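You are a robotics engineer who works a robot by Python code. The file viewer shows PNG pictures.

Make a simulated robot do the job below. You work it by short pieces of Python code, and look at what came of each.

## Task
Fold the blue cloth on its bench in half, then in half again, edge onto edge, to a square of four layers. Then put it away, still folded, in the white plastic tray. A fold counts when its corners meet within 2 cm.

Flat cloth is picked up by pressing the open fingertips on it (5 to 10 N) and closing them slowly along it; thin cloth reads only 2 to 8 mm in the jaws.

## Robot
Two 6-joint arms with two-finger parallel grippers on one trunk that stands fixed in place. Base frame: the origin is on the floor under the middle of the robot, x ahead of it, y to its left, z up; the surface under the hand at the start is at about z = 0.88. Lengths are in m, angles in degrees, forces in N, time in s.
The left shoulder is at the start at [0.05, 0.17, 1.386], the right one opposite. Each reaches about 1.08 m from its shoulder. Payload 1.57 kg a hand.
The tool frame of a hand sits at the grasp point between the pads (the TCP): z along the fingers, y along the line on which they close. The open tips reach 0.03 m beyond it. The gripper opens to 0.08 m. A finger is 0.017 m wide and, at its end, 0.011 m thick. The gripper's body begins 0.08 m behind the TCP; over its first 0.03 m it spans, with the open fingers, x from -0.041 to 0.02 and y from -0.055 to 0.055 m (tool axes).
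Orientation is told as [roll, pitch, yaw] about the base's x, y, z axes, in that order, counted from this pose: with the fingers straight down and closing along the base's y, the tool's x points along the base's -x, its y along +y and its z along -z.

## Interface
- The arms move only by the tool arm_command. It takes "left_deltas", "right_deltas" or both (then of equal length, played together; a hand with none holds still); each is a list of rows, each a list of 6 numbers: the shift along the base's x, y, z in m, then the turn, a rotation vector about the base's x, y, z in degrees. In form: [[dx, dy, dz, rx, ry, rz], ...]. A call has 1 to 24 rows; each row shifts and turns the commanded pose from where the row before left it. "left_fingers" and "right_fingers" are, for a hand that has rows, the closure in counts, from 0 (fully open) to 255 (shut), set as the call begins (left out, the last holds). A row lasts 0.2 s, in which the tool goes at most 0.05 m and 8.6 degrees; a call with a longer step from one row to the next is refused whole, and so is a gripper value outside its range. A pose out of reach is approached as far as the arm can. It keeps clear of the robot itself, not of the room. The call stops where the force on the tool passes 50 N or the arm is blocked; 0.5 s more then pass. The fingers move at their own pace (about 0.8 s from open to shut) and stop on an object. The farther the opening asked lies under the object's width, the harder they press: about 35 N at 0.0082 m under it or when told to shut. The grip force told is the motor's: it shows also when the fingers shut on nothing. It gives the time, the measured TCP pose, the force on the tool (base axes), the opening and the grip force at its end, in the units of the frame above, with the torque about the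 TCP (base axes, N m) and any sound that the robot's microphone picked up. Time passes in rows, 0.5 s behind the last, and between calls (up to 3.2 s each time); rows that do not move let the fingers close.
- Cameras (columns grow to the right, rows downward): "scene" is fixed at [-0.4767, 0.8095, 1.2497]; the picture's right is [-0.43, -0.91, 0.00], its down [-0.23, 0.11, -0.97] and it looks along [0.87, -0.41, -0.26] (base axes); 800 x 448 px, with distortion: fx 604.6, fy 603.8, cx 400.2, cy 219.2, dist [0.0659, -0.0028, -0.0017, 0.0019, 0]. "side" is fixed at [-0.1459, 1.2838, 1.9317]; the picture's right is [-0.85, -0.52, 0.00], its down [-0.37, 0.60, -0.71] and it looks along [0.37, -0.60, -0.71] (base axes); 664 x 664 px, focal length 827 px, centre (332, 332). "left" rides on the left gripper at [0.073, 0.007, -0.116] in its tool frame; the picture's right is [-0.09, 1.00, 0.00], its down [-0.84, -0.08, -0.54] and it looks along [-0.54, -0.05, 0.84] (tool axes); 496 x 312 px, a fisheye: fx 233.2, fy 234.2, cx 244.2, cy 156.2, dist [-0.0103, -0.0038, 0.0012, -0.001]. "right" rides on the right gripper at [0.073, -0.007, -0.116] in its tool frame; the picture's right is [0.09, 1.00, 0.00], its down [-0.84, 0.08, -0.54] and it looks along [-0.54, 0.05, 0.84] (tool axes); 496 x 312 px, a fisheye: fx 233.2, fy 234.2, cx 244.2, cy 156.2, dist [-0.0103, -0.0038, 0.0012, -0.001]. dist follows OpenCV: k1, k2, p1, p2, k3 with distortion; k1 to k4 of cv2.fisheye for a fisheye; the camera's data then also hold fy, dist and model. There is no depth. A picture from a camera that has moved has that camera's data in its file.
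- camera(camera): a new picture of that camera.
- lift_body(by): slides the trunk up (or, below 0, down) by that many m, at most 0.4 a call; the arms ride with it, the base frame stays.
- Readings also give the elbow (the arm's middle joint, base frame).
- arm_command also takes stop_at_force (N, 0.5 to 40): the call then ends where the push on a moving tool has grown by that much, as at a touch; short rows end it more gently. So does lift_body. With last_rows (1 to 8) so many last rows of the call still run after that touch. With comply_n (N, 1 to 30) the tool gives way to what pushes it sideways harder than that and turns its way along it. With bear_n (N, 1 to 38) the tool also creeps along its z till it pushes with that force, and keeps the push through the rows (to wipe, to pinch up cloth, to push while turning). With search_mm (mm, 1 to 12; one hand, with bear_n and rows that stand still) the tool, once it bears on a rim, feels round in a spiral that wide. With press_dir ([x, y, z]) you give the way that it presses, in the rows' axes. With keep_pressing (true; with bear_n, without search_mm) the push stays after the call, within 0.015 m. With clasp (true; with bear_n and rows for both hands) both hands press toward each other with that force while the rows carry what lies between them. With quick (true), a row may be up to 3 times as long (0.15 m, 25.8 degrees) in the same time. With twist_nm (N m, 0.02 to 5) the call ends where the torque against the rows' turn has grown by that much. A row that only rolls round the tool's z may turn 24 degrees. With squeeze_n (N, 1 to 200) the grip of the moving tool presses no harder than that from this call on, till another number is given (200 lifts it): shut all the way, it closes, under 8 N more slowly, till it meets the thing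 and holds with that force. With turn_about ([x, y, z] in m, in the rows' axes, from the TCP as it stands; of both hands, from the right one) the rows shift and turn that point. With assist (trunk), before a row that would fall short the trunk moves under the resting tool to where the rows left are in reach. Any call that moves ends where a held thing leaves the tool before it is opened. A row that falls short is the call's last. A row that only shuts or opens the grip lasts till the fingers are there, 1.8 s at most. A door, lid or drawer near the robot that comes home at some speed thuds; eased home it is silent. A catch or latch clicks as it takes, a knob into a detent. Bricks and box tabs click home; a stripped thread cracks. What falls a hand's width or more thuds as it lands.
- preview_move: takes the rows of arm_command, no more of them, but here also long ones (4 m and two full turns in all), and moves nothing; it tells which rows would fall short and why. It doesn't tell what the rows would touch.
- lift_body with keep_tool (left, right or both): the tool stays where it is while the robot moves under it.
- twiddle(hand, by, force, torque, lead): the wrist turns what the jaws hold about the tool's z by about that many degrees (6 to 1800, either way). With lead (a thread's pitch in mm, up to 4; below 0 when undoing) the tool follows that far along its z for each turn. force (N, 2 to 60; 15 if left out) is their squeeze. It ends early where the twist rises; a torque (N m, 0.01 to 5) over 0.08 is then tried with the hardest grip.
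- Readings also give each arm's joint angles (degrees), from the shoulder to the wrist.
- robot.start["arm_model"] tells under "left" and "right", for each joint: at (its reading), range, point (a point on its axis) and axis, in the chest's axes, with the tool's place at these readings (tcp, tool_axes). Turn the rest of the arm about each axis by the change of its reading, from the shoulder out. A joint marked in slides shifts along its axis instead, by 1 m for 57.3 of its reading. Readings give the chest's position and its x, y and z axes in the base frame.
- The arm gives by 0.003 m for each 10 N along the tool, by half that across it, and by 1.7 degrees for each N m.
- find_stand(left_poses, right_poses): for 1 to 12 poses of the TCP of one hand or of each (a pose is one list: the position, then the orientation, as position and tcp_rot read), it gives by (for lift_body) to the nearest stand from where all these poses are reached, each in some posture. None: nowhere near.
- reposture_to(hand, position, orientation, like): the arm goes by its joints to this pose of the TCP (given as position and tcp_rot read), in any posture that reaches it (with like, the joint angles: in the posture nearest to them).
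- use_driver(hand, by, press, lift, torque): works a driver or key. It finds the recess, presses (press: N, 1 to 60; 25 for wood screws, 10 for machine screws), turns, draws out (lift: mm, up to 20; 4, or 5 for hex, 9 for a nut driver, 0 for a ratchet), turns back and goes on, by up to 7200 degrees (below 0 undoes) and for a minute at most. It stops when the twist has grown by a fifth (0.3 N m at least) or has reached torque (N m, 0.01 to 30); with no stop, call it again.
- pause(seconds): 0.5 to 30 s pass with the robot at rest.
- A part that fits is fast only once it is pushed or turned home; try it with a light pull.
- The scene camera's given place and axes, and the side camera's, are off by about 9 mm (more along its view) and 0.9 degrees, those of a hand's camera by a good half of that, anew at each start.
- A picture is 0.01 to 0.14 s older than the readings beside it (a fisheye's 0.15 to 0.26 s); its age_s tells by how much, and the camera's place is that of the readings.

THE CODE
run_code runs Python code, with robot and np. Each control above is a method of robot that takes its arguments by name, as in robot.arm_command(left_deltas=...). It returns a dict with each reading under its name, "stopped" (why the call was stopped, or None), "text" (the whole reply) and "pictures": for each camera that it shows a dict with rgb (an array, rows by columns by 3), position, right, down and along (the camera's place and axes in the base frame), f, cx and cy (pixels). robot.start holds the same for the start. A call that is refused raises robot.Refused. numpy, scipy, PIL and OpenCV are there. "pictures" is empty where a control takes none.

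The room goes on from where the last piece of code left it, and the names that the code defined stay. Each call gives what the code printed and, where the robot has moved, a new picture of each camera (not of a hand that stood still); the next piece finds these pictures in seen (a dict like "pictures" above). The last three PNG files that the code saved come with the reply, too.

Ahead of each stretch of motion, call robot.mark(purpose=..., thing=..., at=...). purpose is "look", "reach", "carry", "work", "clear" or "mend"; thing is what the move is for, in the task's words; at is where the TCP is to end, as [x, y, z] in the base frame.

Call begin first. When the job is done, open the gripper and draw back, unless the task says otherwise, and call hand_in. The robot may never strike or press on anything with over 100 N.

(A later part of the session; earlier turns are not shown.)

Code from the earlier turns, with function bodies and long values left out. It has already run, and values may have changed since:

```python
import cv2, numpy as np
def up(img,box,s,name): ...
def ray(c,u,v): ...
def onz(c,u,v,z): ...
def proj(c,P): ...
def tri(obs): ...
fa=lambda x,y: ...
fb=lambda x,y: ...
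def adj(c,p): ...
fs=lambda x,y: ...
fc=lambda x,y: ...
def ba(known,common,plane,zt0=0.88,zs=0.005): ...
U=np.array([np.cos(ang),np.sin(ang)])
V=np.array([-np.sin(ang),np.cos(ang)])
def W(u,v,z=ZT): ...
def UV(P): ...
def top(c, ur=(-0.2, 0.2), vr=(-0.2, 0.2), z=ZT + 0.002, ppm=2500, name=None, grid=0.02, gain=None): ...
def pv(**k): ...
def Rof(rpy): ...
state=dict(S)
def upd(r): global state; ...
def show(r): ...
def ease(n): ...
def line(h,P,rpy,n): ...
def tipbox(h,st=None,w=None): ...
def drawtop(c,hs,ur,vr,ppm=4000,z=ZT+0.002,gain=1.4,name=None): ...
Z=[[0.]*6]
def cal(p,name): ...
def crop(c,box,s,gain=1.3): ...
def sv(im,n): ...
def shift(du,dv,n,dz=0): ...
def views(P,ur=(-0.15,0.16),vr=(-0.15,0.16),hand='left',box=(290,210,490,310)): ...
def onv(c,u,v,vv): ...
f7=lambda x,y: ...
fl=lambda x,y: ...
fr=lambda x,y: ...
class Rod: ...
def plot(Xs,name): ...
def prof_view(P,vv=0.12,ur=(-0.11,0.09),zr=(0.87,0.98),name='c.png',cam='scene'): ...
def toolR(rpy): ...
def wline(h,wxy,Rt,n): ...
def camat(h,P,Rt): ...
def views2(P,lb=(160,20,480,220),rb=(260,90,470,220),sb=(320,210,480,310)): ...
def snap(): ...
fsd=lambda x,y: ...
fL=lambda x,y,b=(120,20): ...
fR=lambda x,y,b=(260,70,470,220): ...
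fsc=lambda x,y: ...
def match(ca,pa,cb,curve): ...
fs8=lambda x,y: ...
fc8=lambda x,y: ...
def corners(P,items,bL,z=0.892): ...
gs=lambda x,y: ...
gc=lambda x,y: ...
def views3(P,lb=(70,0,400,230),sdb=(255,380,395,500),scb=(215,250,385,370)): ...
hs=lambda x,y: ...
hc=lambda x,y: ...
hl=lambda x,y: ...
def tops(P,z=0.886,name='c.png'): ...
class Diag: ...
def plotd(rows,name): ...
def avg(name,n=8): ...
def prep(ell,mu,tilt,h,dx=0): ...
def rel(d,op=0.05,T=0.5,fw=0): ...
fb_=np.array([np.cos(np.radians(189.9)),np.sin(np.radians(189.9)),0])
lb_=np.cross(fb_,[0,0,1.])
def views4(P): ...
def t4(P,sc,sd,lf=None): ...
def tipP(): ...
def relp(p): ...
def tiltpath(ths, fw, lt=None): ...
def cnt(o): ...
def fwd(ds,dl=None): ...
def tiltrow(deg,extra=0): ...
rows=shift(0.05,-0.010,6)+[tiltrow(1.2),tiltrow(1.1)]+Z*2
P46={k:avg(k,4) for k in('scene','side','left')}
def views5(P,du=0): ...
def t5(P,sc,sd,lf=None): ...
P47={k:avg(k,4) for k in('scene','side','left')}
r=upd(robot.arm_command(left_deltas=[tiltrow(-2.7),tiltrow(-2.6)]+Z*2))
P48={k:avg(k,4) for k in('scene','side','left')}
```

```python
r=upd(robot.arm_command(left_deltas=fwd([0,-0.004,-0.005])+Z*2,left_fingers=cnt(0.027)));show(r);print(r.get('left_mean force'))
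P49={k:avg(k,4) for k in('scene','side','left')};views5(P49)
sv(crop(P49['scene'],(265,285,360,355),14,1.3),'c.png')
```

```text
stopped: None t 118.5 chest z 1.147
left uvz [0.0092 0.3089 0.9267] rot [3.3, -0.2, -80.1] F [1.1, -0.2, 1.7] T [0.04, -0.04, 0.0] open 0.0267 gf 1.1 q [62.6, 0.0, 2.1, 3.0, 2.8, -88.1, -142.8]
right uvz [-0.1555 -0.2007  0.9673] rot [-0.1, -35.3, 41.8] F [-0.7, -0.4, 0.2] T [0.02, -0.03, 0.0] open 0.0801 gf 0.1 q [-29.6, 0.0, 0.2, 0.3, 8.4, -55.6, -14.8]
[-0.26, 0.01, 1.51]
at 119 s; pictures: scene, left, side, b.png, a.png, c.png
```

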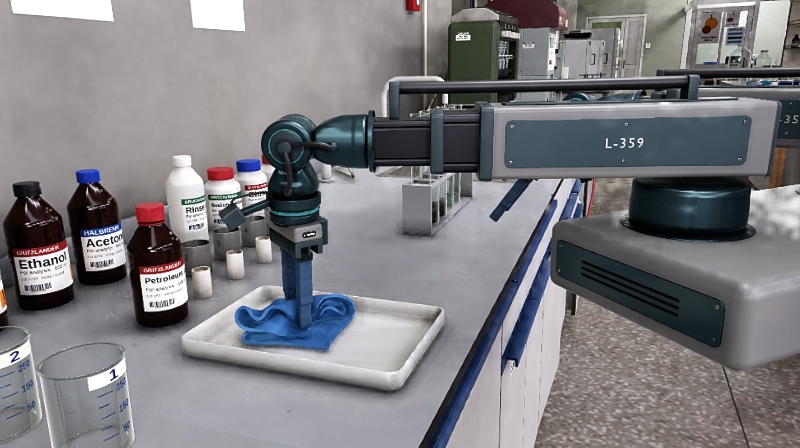

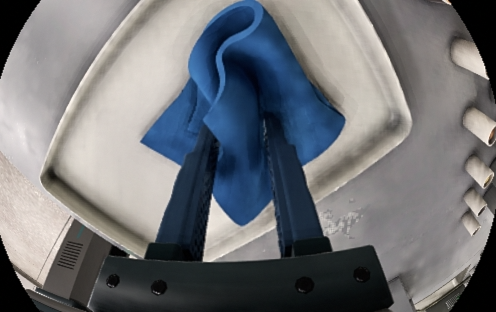

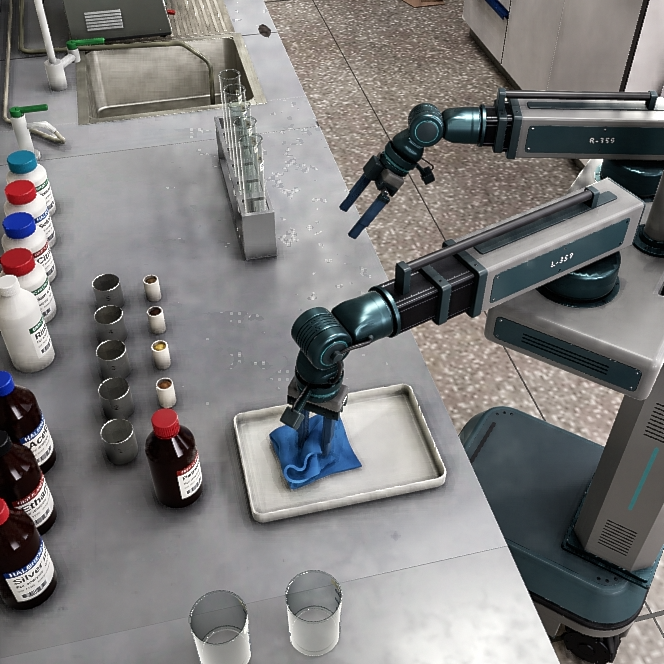

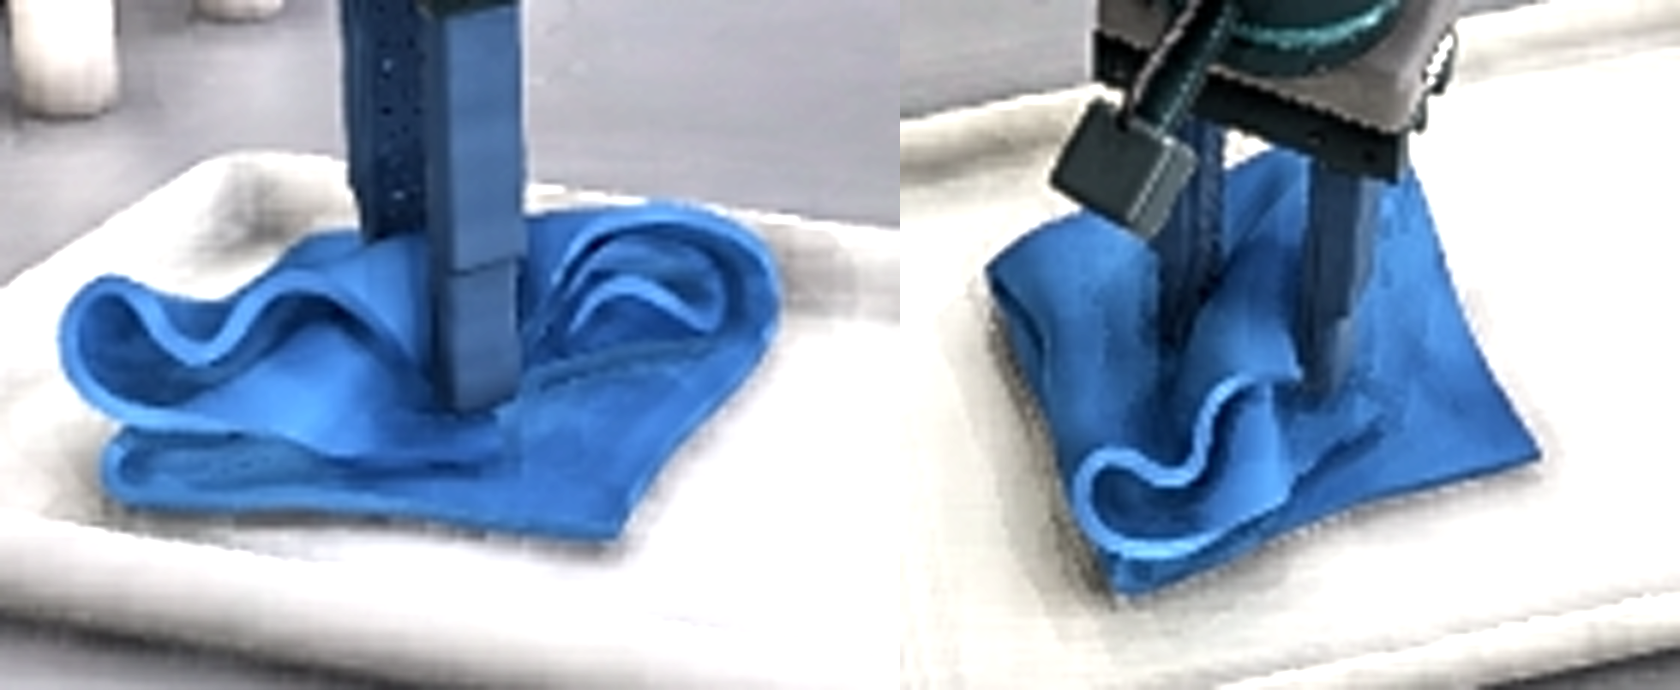

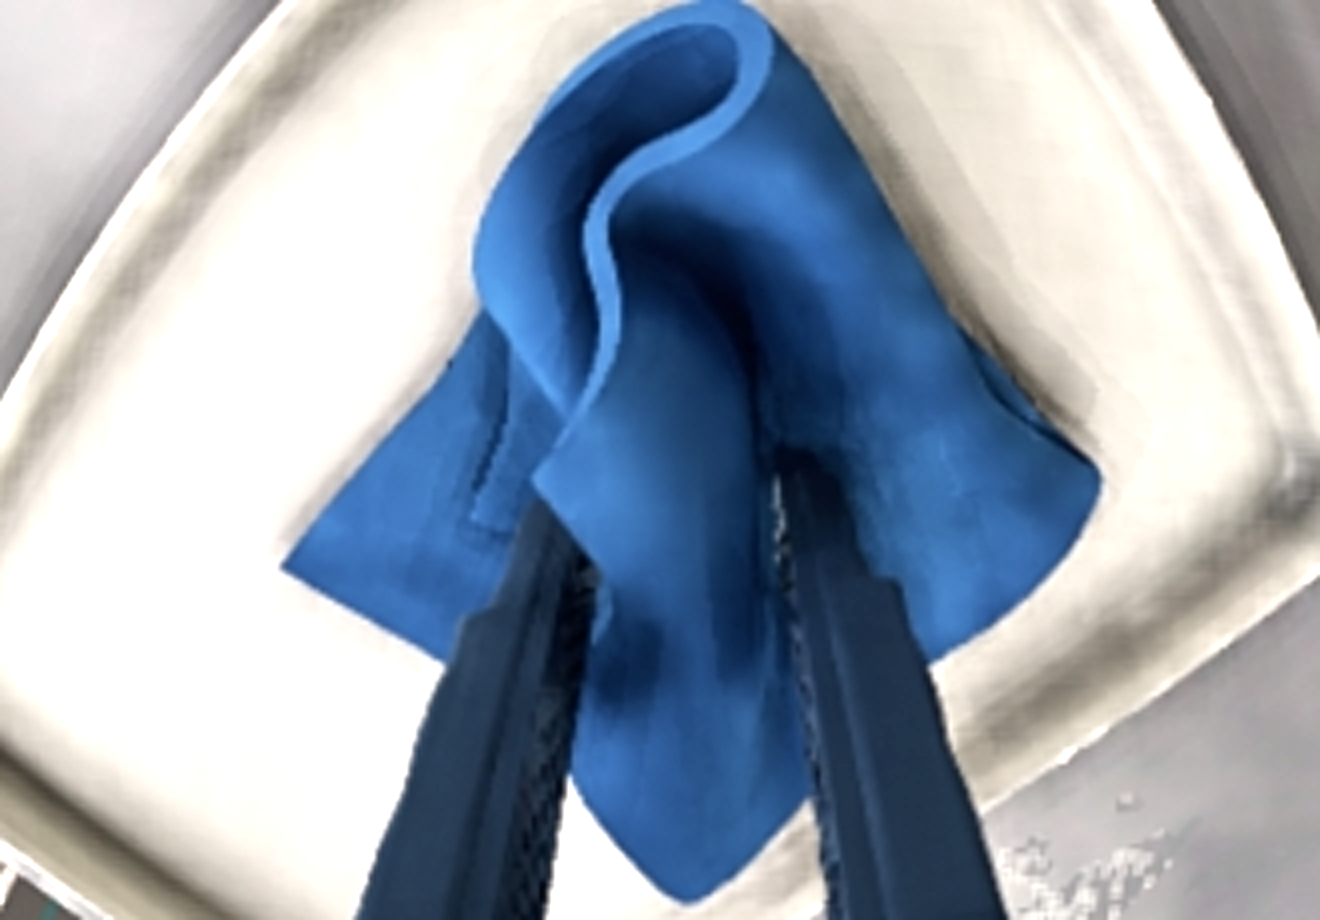

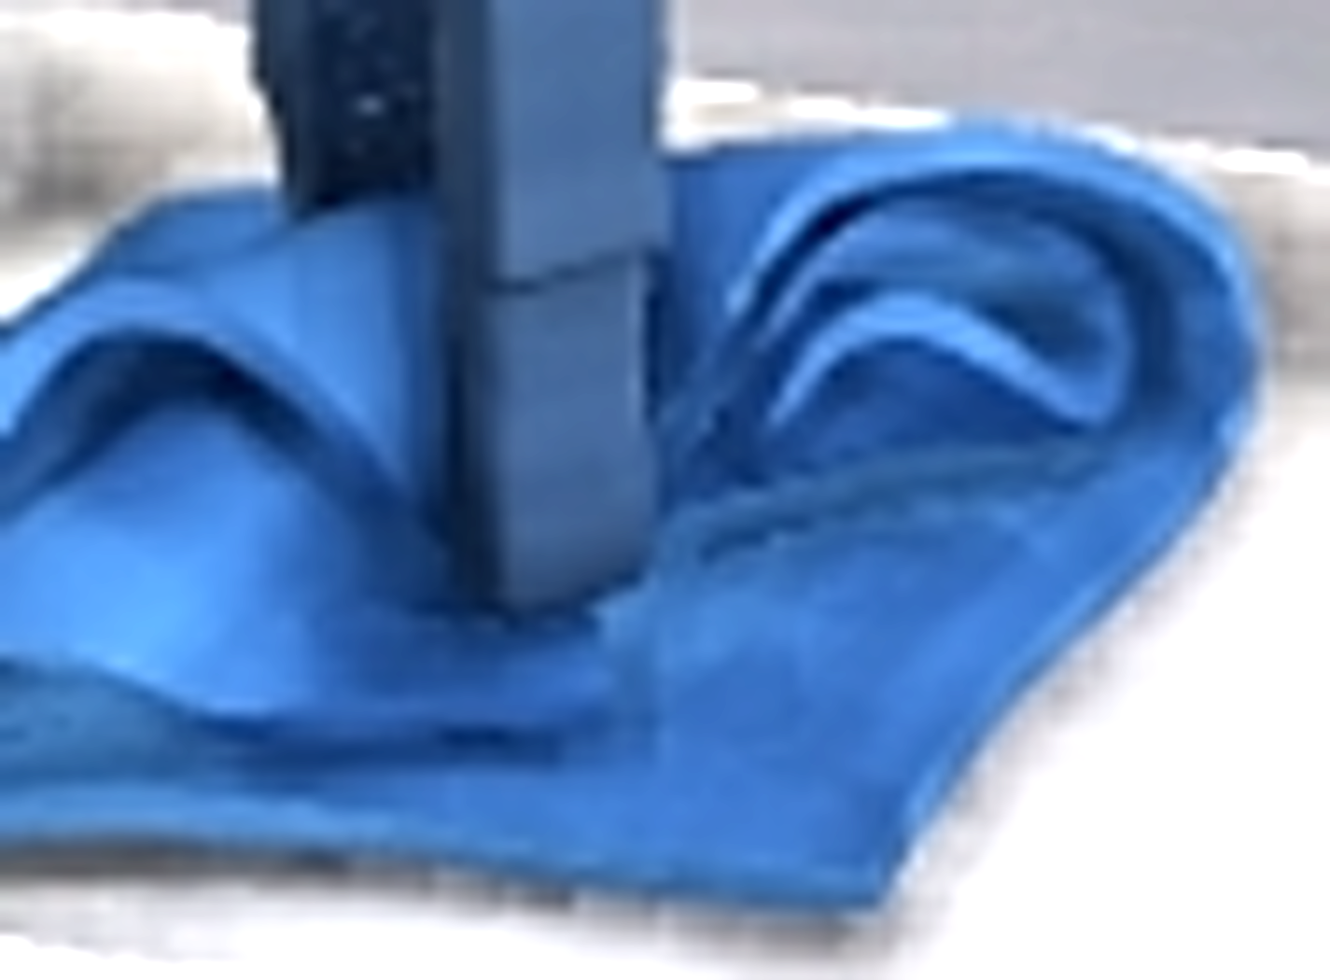

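```python
print('tips',UV(tipP()))
for P,lst in((P48,[('L3',(527,487),(1432,445),(428,520)),('c1',(640,550),(1570,460),(287,573))]),(P49,[('L3',(500,455),(1385,428),(470,522)),('c1',(617,538),(1540,457),(282,567))])):
  for nm,sc,sd,lf in lst:
    p,e=t5(P,sc,sd,lf);print(nm,UV(p),relp(p),e)
tops(P49,0.886)
```

```text
tips [0.0106 0.3079 0.8967]
L3 [-0.0348  0.3421  0.889 ] [ 0.0566  0.0054 -0.0078] [0.0001, 0.0018, 0.0019]
c1 [-0.0687  0.3515  0.8854] [ 0.0904 -0.0042 -0.0114] [0.0005, 0.0004, 0.0009]
L3 [-0.0226  0.3335  0.8894] [ 0.0417  0.0044 -0.0073] [0.001, 0.0026, 0.0019]
c1 [-0.0614  0.3492  0.8855] [ 0.0829 -0.0025 -0.0113] [0.0003, 0.0006, 0.0009]
at 119 s; pictures: c.png
```

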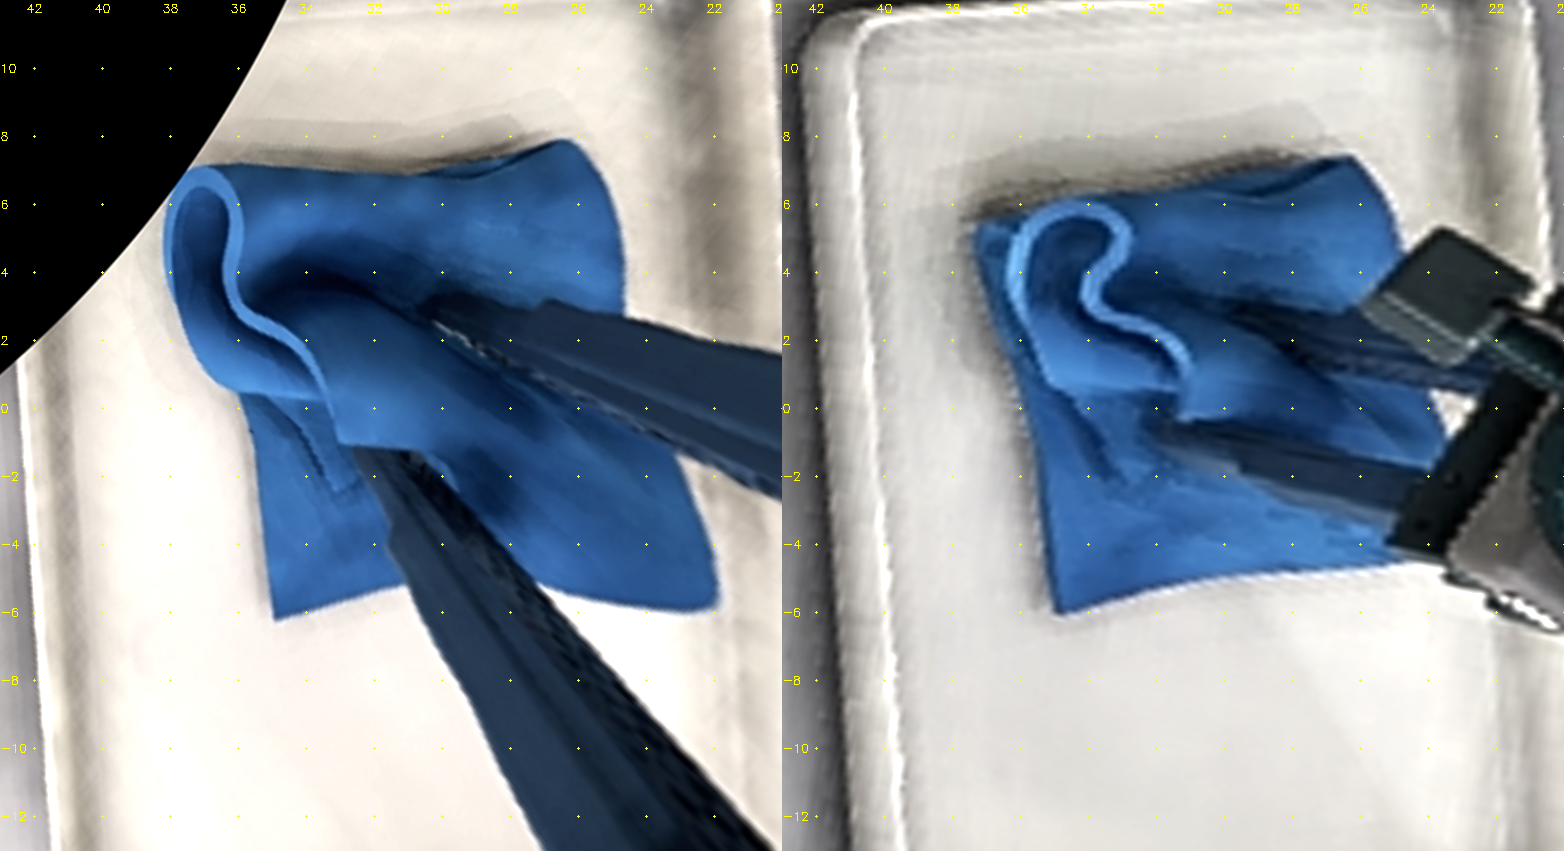

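```python
r=upd(robot.lift_body(by=0.003))
r=upd(robot.arm_command(left_deltas=[tiltrow(-0.0,0),tiltrow(1.6,-0.002),tiltrow(1.6,-0.002)]+Z*3,left_fingers=255,squeeze_n=22));show(r);print(r.get('left_mean force'))
P50={k:avg(k,4) for k in('scene','side','left')};views5(P50)
sv(crop(P50['scene'],(265,285,360,355),14,1.3),'c.png')
```

```text
stopped: None t 121.1 chest z 1.1506
left uvz [0.0127 0.3067 0.9297] rot [0.0, -0.1, -80.0] F [-0.7, 0.0, 1.1] T [0.0, -0.09, 0.0] open 0.0134 gf 19.8 q [61.0, 0.0, 2.5, 3.3, 0.1, -90.1, -141.0]
right uvz [-0.1562 -0.2009  0.9705] rot [-0.1, -35.3, 41.8] F [-0.6, 0.6, -0.7] T [0.01, 0.0, 0.0] open 0.0801 gf 0.1 q [-29.5, 0.0, 0.2, 0.3, 8.4, -55.6, -14.8]
[-0.65, -0.03, 0.59]
at 121 s; pictures: scene, right, left, side, b.png, a.png, c.png
```

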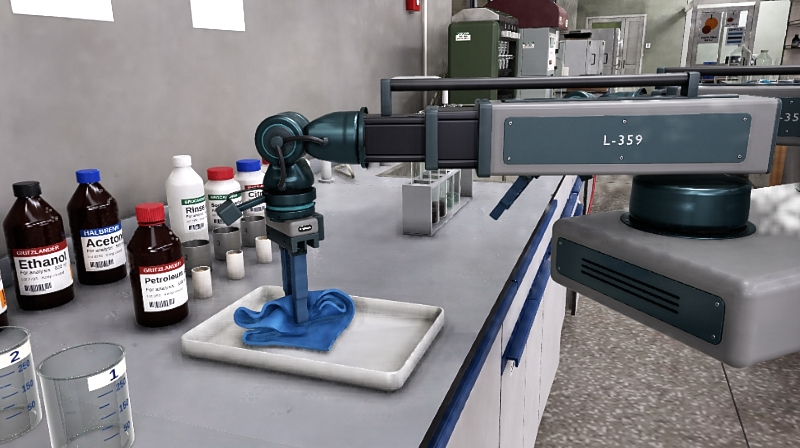

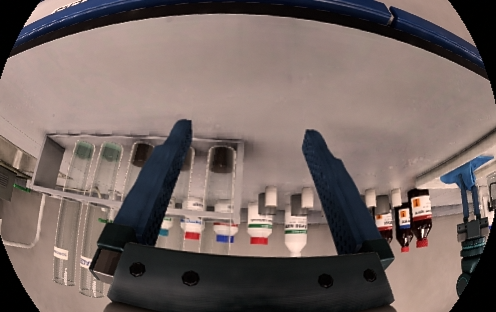

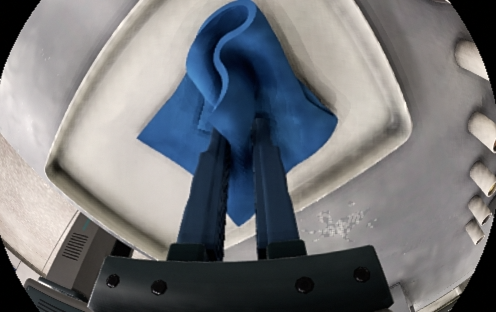

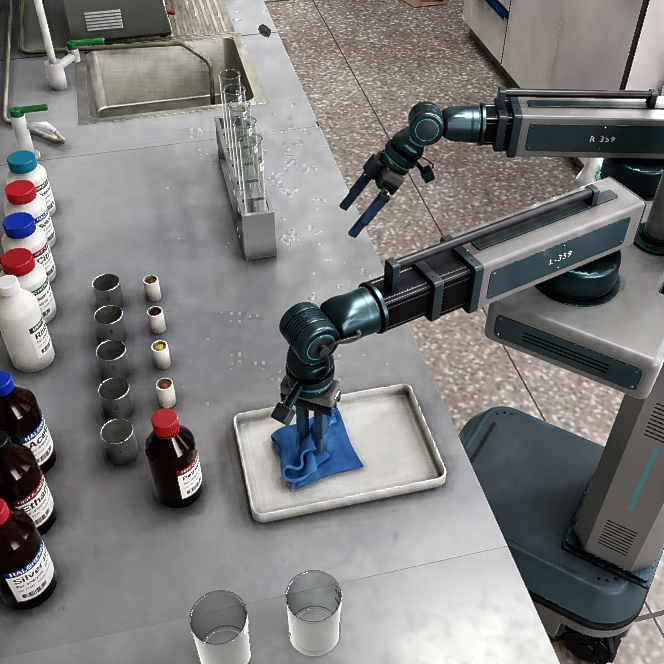

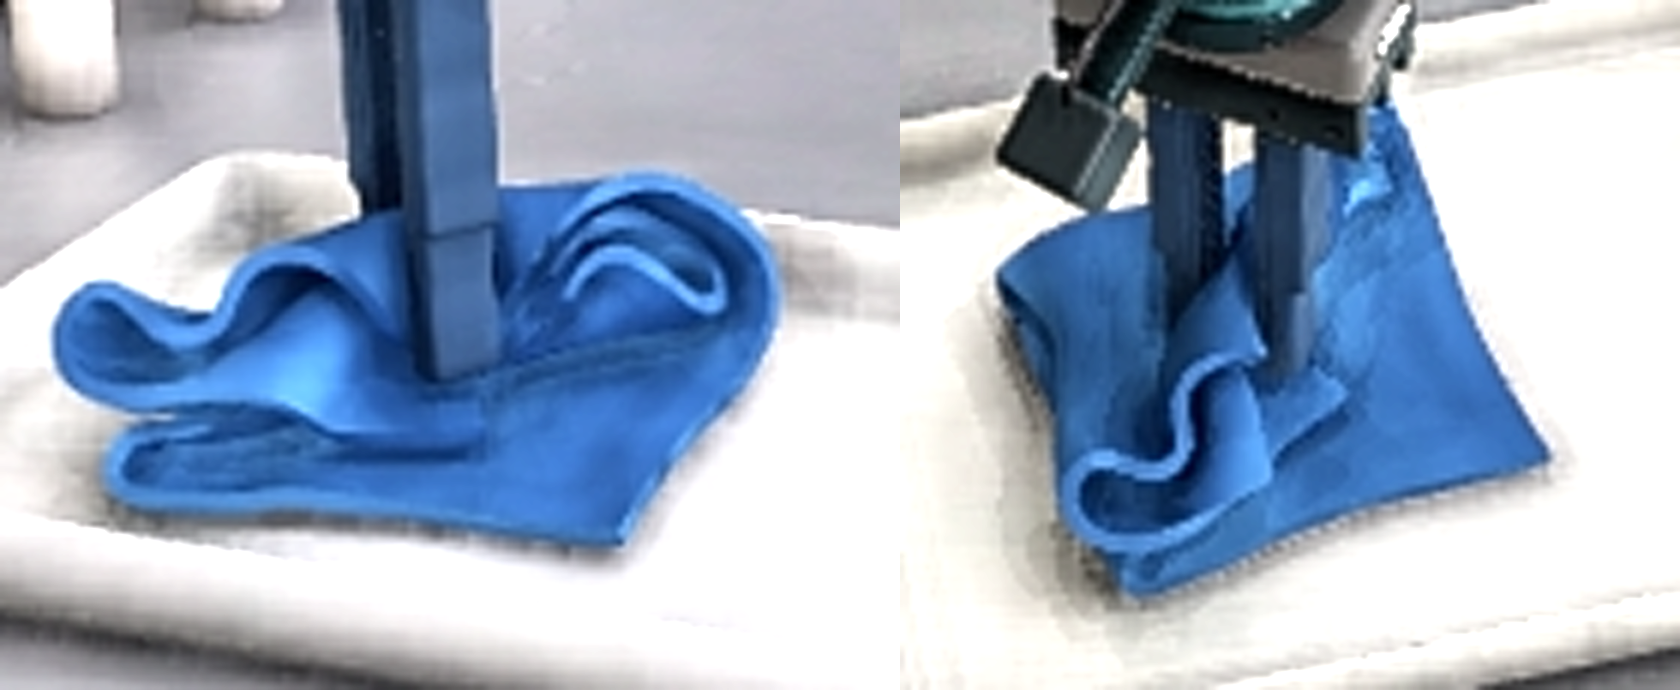

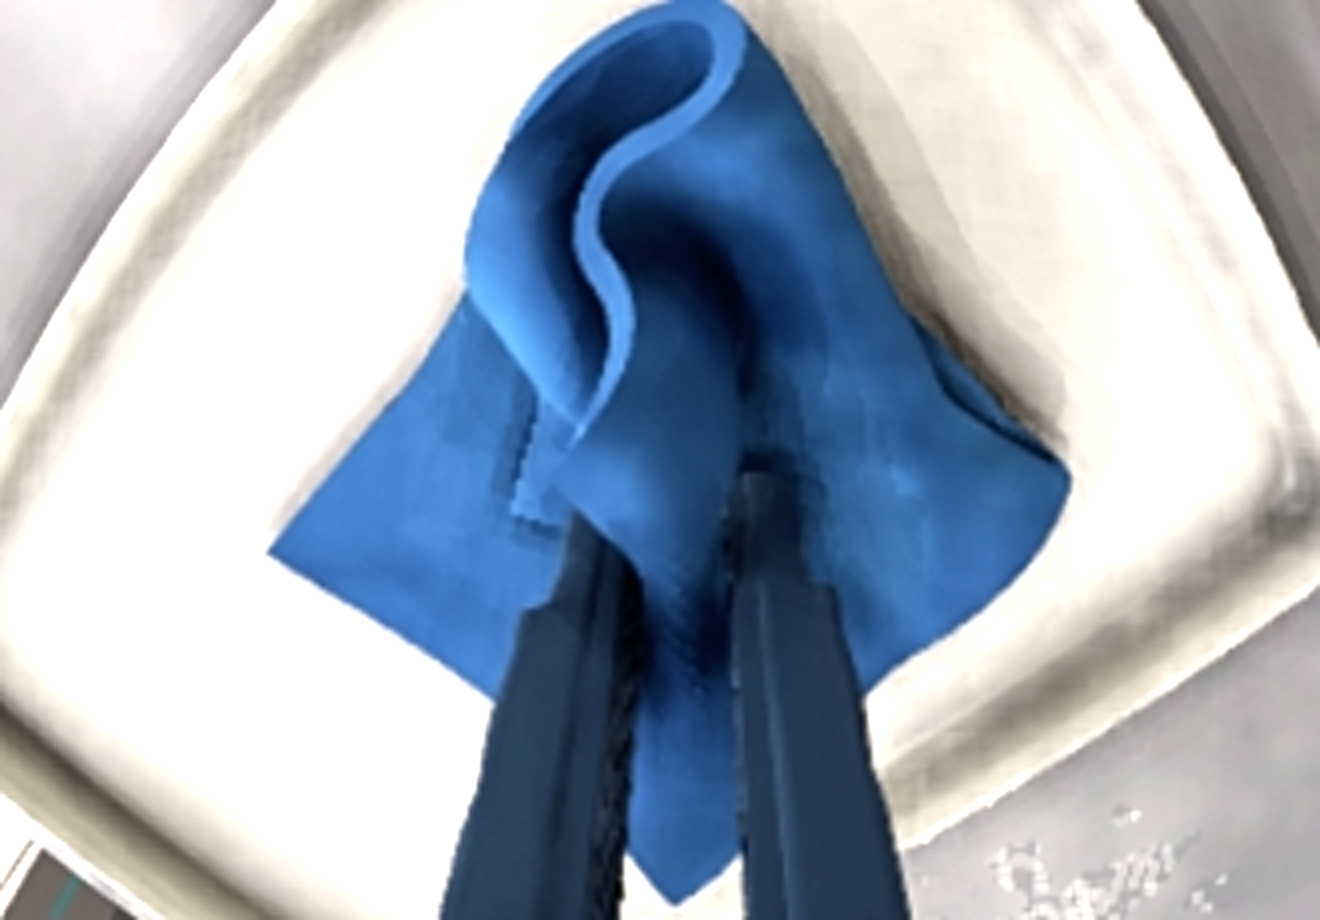

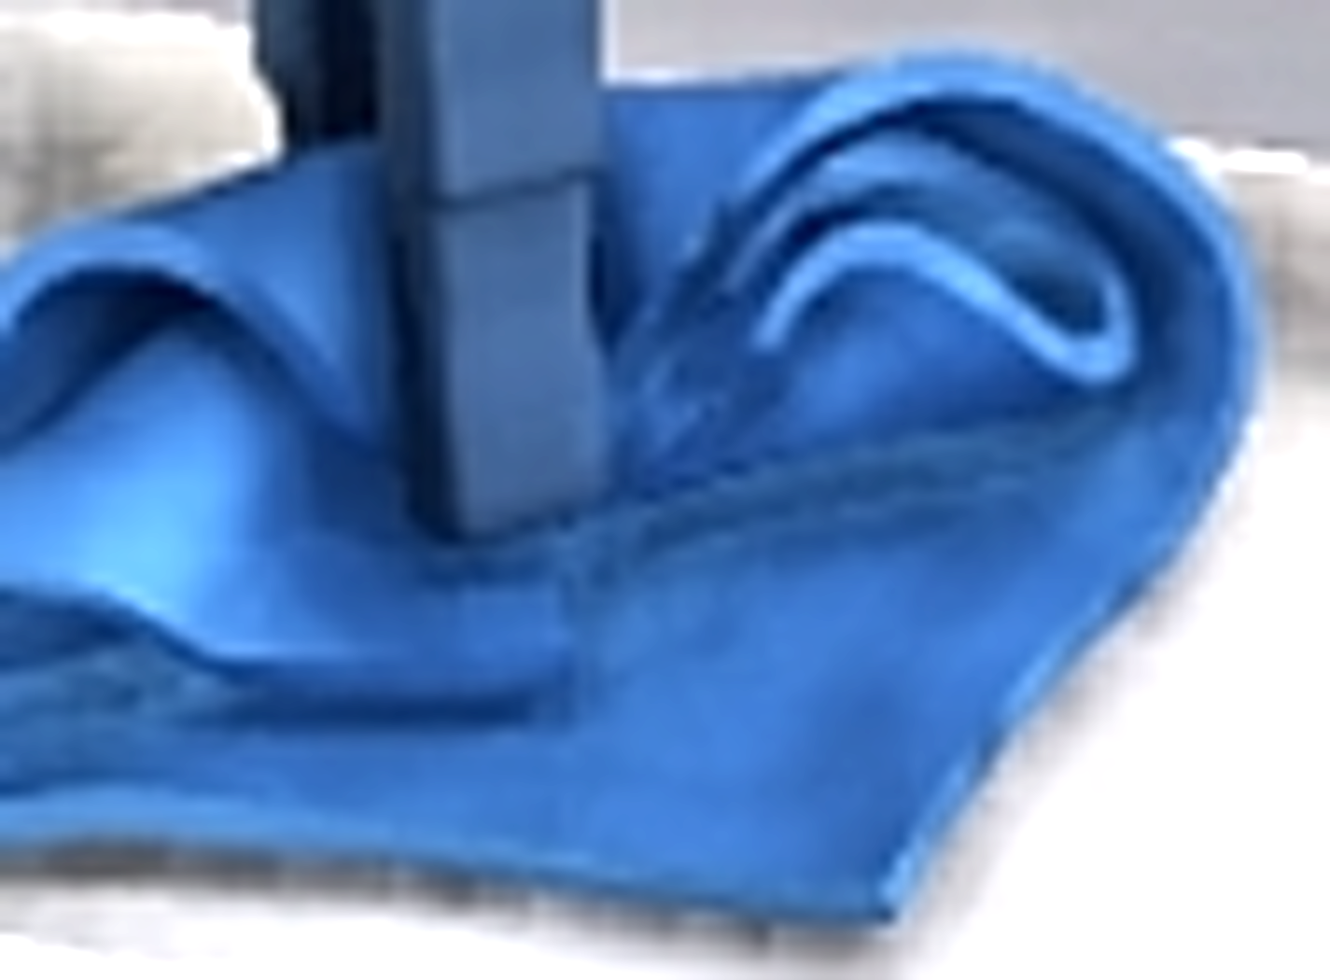

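```python
print('tips',UV(tipP()))
for nm,sc,sd,lf in [('L3',(483,430),(1348,395),(510,515)),('c1',(622,545),(1548,460),(269,550))]:
    p,e=t5(P50,sc,sd,lf);print(nm,UV(p),relp(p),e)
fw=np.array([0,0,0.003,0.010,0.018,0.024,0.026])
rows,pe=tiltpath([4,9,13.5,17,19,19,19],fw,-fw*0.007/0.026)
robot.mark(purpose="mend",thing="blue cloth",at=[float(x) for x in pe])
r=upd(robot.arm_command(left_deltas=rows));show(r)
P51={k:avg(k,4) for k in('scene','side','left')};views5(P51);tops(P51,0.886)
```

```text
tips [0.0127 0.3067 0.8997]
L3 [-0.0149  0.327   0.893 ] [ 0.0342  0.0029 -0.0067] [0.0008, 0.0007, 0.0014]
c1 [-0.0641  0.3518  0.8866] [ 0.0891 -0.0016 -0.0131] [0.001, 0.0014, 0.0017]
stopped: None t 122.8 chest z 1.1505
left uvz [-0.0033  0.3076  0.9418] rot [-19.3, 0.0, -80.2] F [0.1, 0.1, -0.5] T [0.01, -0.09, -0.02] open 0.0129 gf 19.5 q [55.7, 0.0, 3.4, 4.2, -14.0, -103.1, -137.5]
right uvz [-0.1561 -0.2009  0.9704] rot [-0.1, -35.3, 41.8] F [-0.1, 0.3, 0.5] T [0.0, 0.0, 0.01] open 0.0801 gf 0.0 q [-29.5, 0.0, 0.2, 0.3, 8.4, -55.6, -14.8]
at 123 s; pictures: scene, left, side, b.png, a.png, c.png
```

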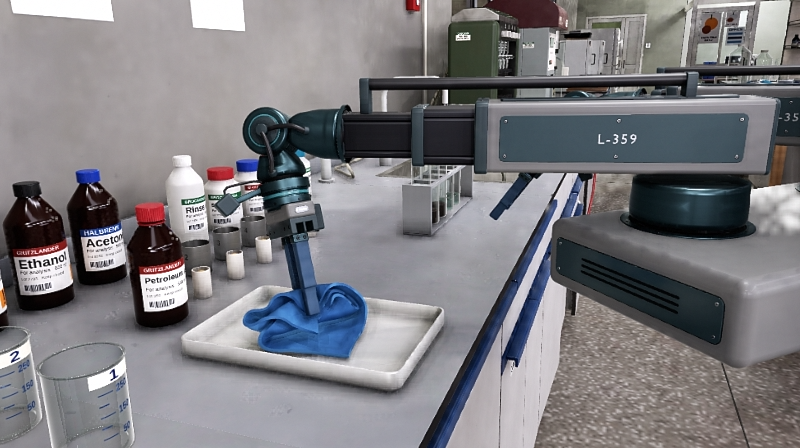

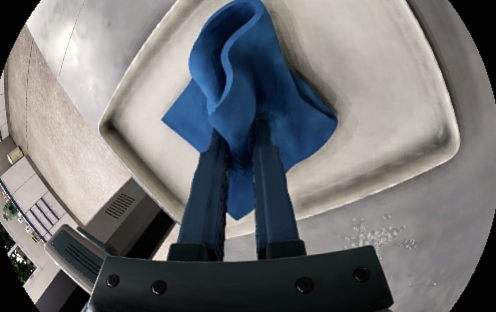

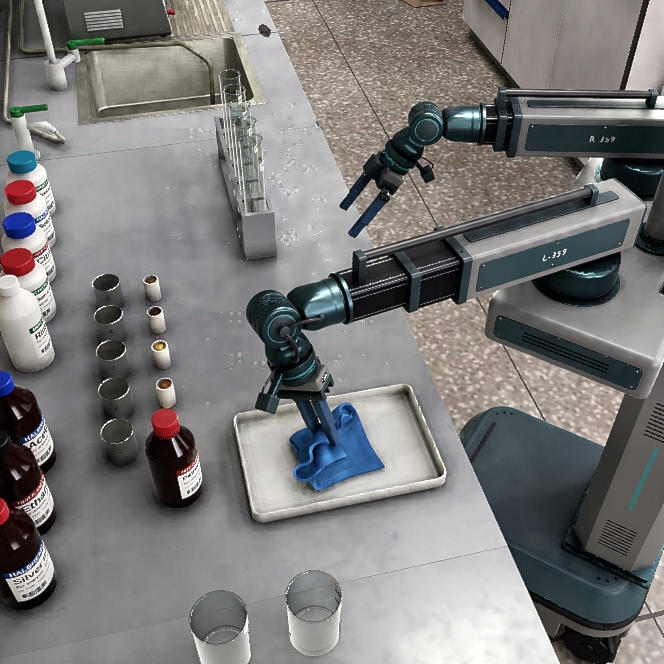

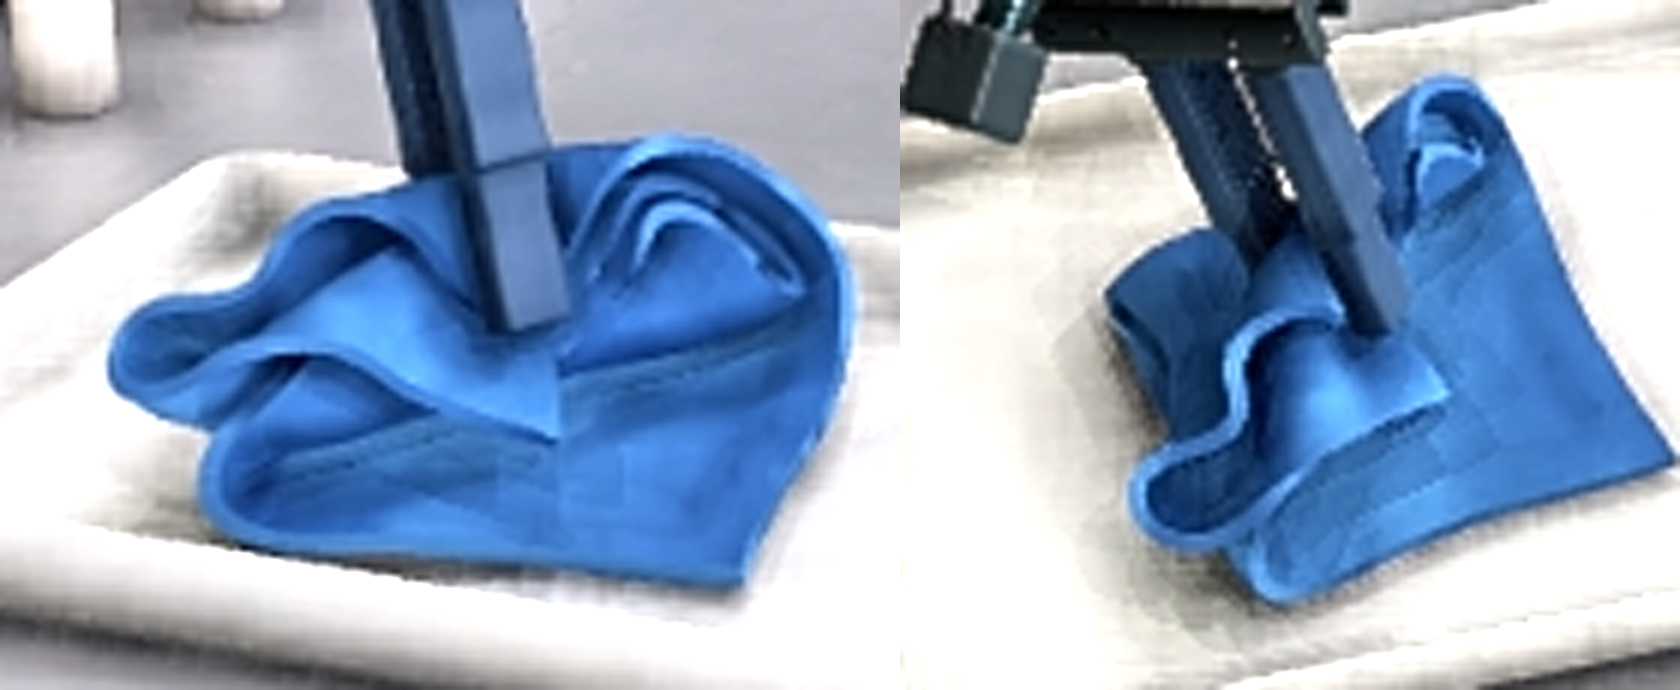

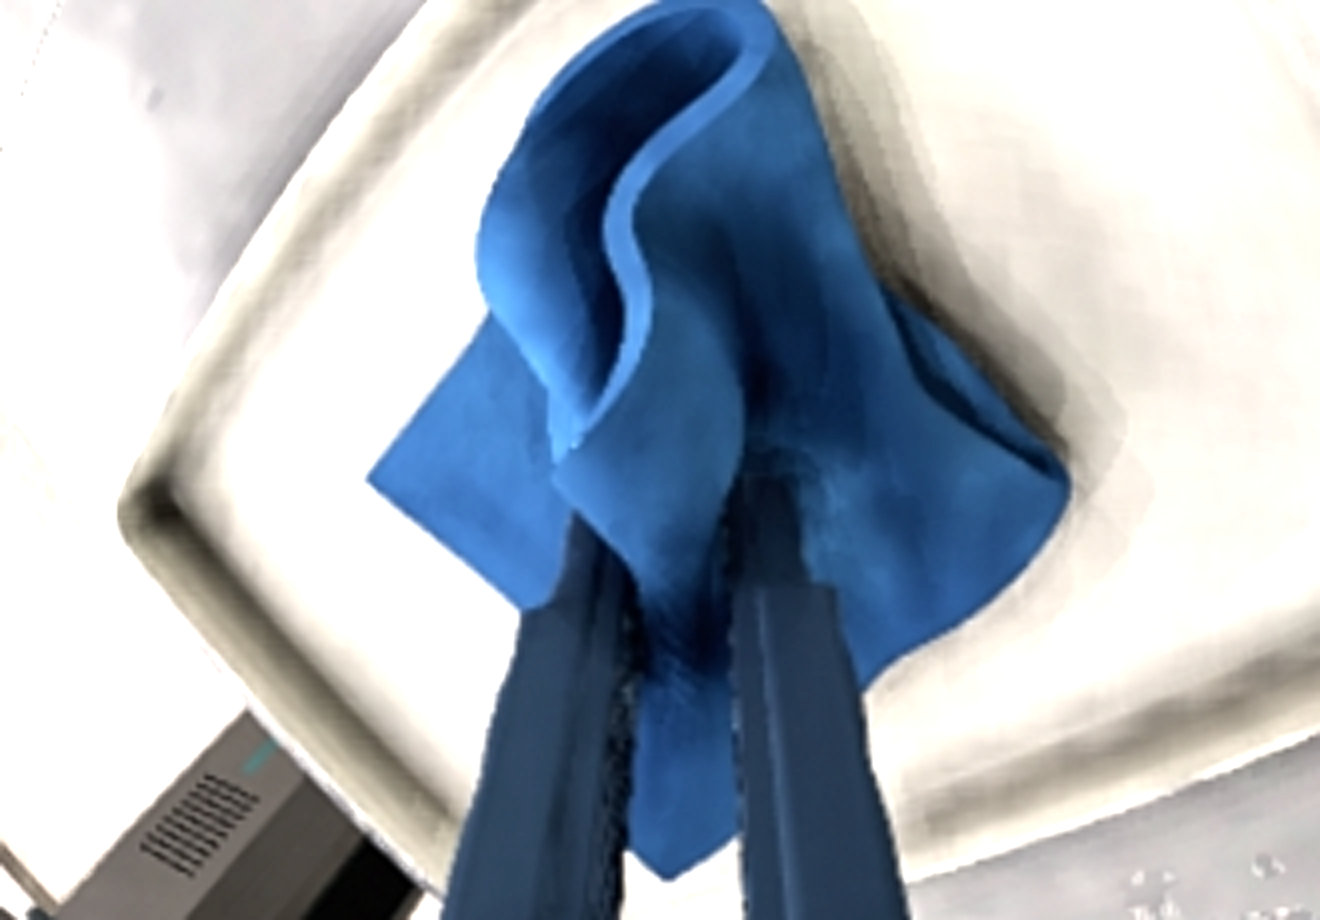

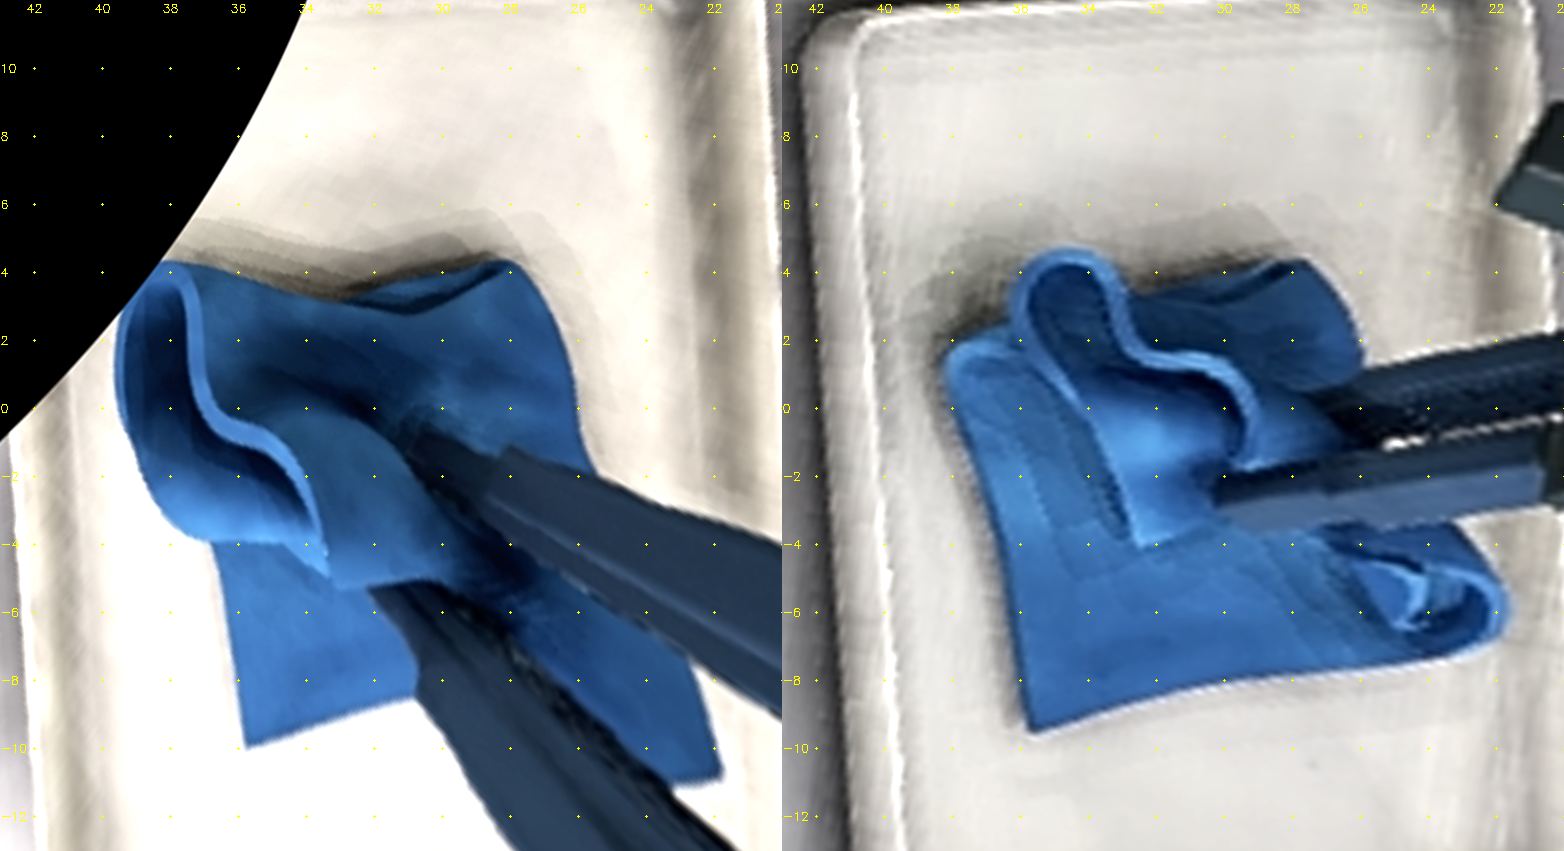

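```python
print('tips',UV(tipP()))
for nm,sc,sd,lf in [('L3',(557,438),(1448,392),None),('c1',(745,582),(1677,462),(367,480)),('apex',None,(1107,295),(1070,485))]:
    p,e=t5(P51,sc,sd,lf);print(nm,UV(p),relp(p),e)
robot.mark(purpose="mend",thing="blue cloth",at=[float(x) for x in (*(tipP()-fb_*0.004)[:2],0.927)])
r=upd(robot.lift_body(by=-0.0045))
rows,pe=tiltpath([18,15.5,12.5,9.5,7],[-0.001,-0.003,-0.004,-0.004,-0.004])
r=upd(robot.arm_command(left_deltas=rows+Z*2));show(r);print(r.get('left_mean force'))
P52={k:avg(k,4) for k in('scene','side','left')};views5(P52)
```

```text
tips [-0.0118  0.3128  0.9135]
L3 [-0.039   0.3353  0.8987] [ 0.035   0.005  -0.0148] [0.0004, 0.0004]
c1 [-0.0966  0.3573  0.8866] [ 0.0956 -0.0063 -0.0269] [0.0005, 0.0012, 0.0016]
apex [0.043  0.2794 0.8871] [-0.0641  0.0002 -0.0264] [0.0004, 0.0004]
stopped: None t 125.0 chest z 1.1463
left uvz [-0.0061  0.309   0.9274] rot [-7.1, 0.2, -80.0] F [-0.6, -1.2, 5.0] T [-0.08, 0.09, -0.01] open 0.0128 gf 18.6 q [59.5, 0.0, 2.4, 3.3, -5.5, -94.4, -139.8]
right uvz [-0.1563 -0.2001  0.9674] rot [-0.1, -35.3, 41.8] F [0.1, -0.4, -0.3] T [0.01, 0.0, 0.01] open 0.0801 gf 0.0 q [-29.5, 0.0, 0.2, 0.3, 8.5, -55.5, -14.8]
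[-0.75, -0.19, 5.49]
at 125 s; pictures: scene, right, left, side, b.png, a.png
```

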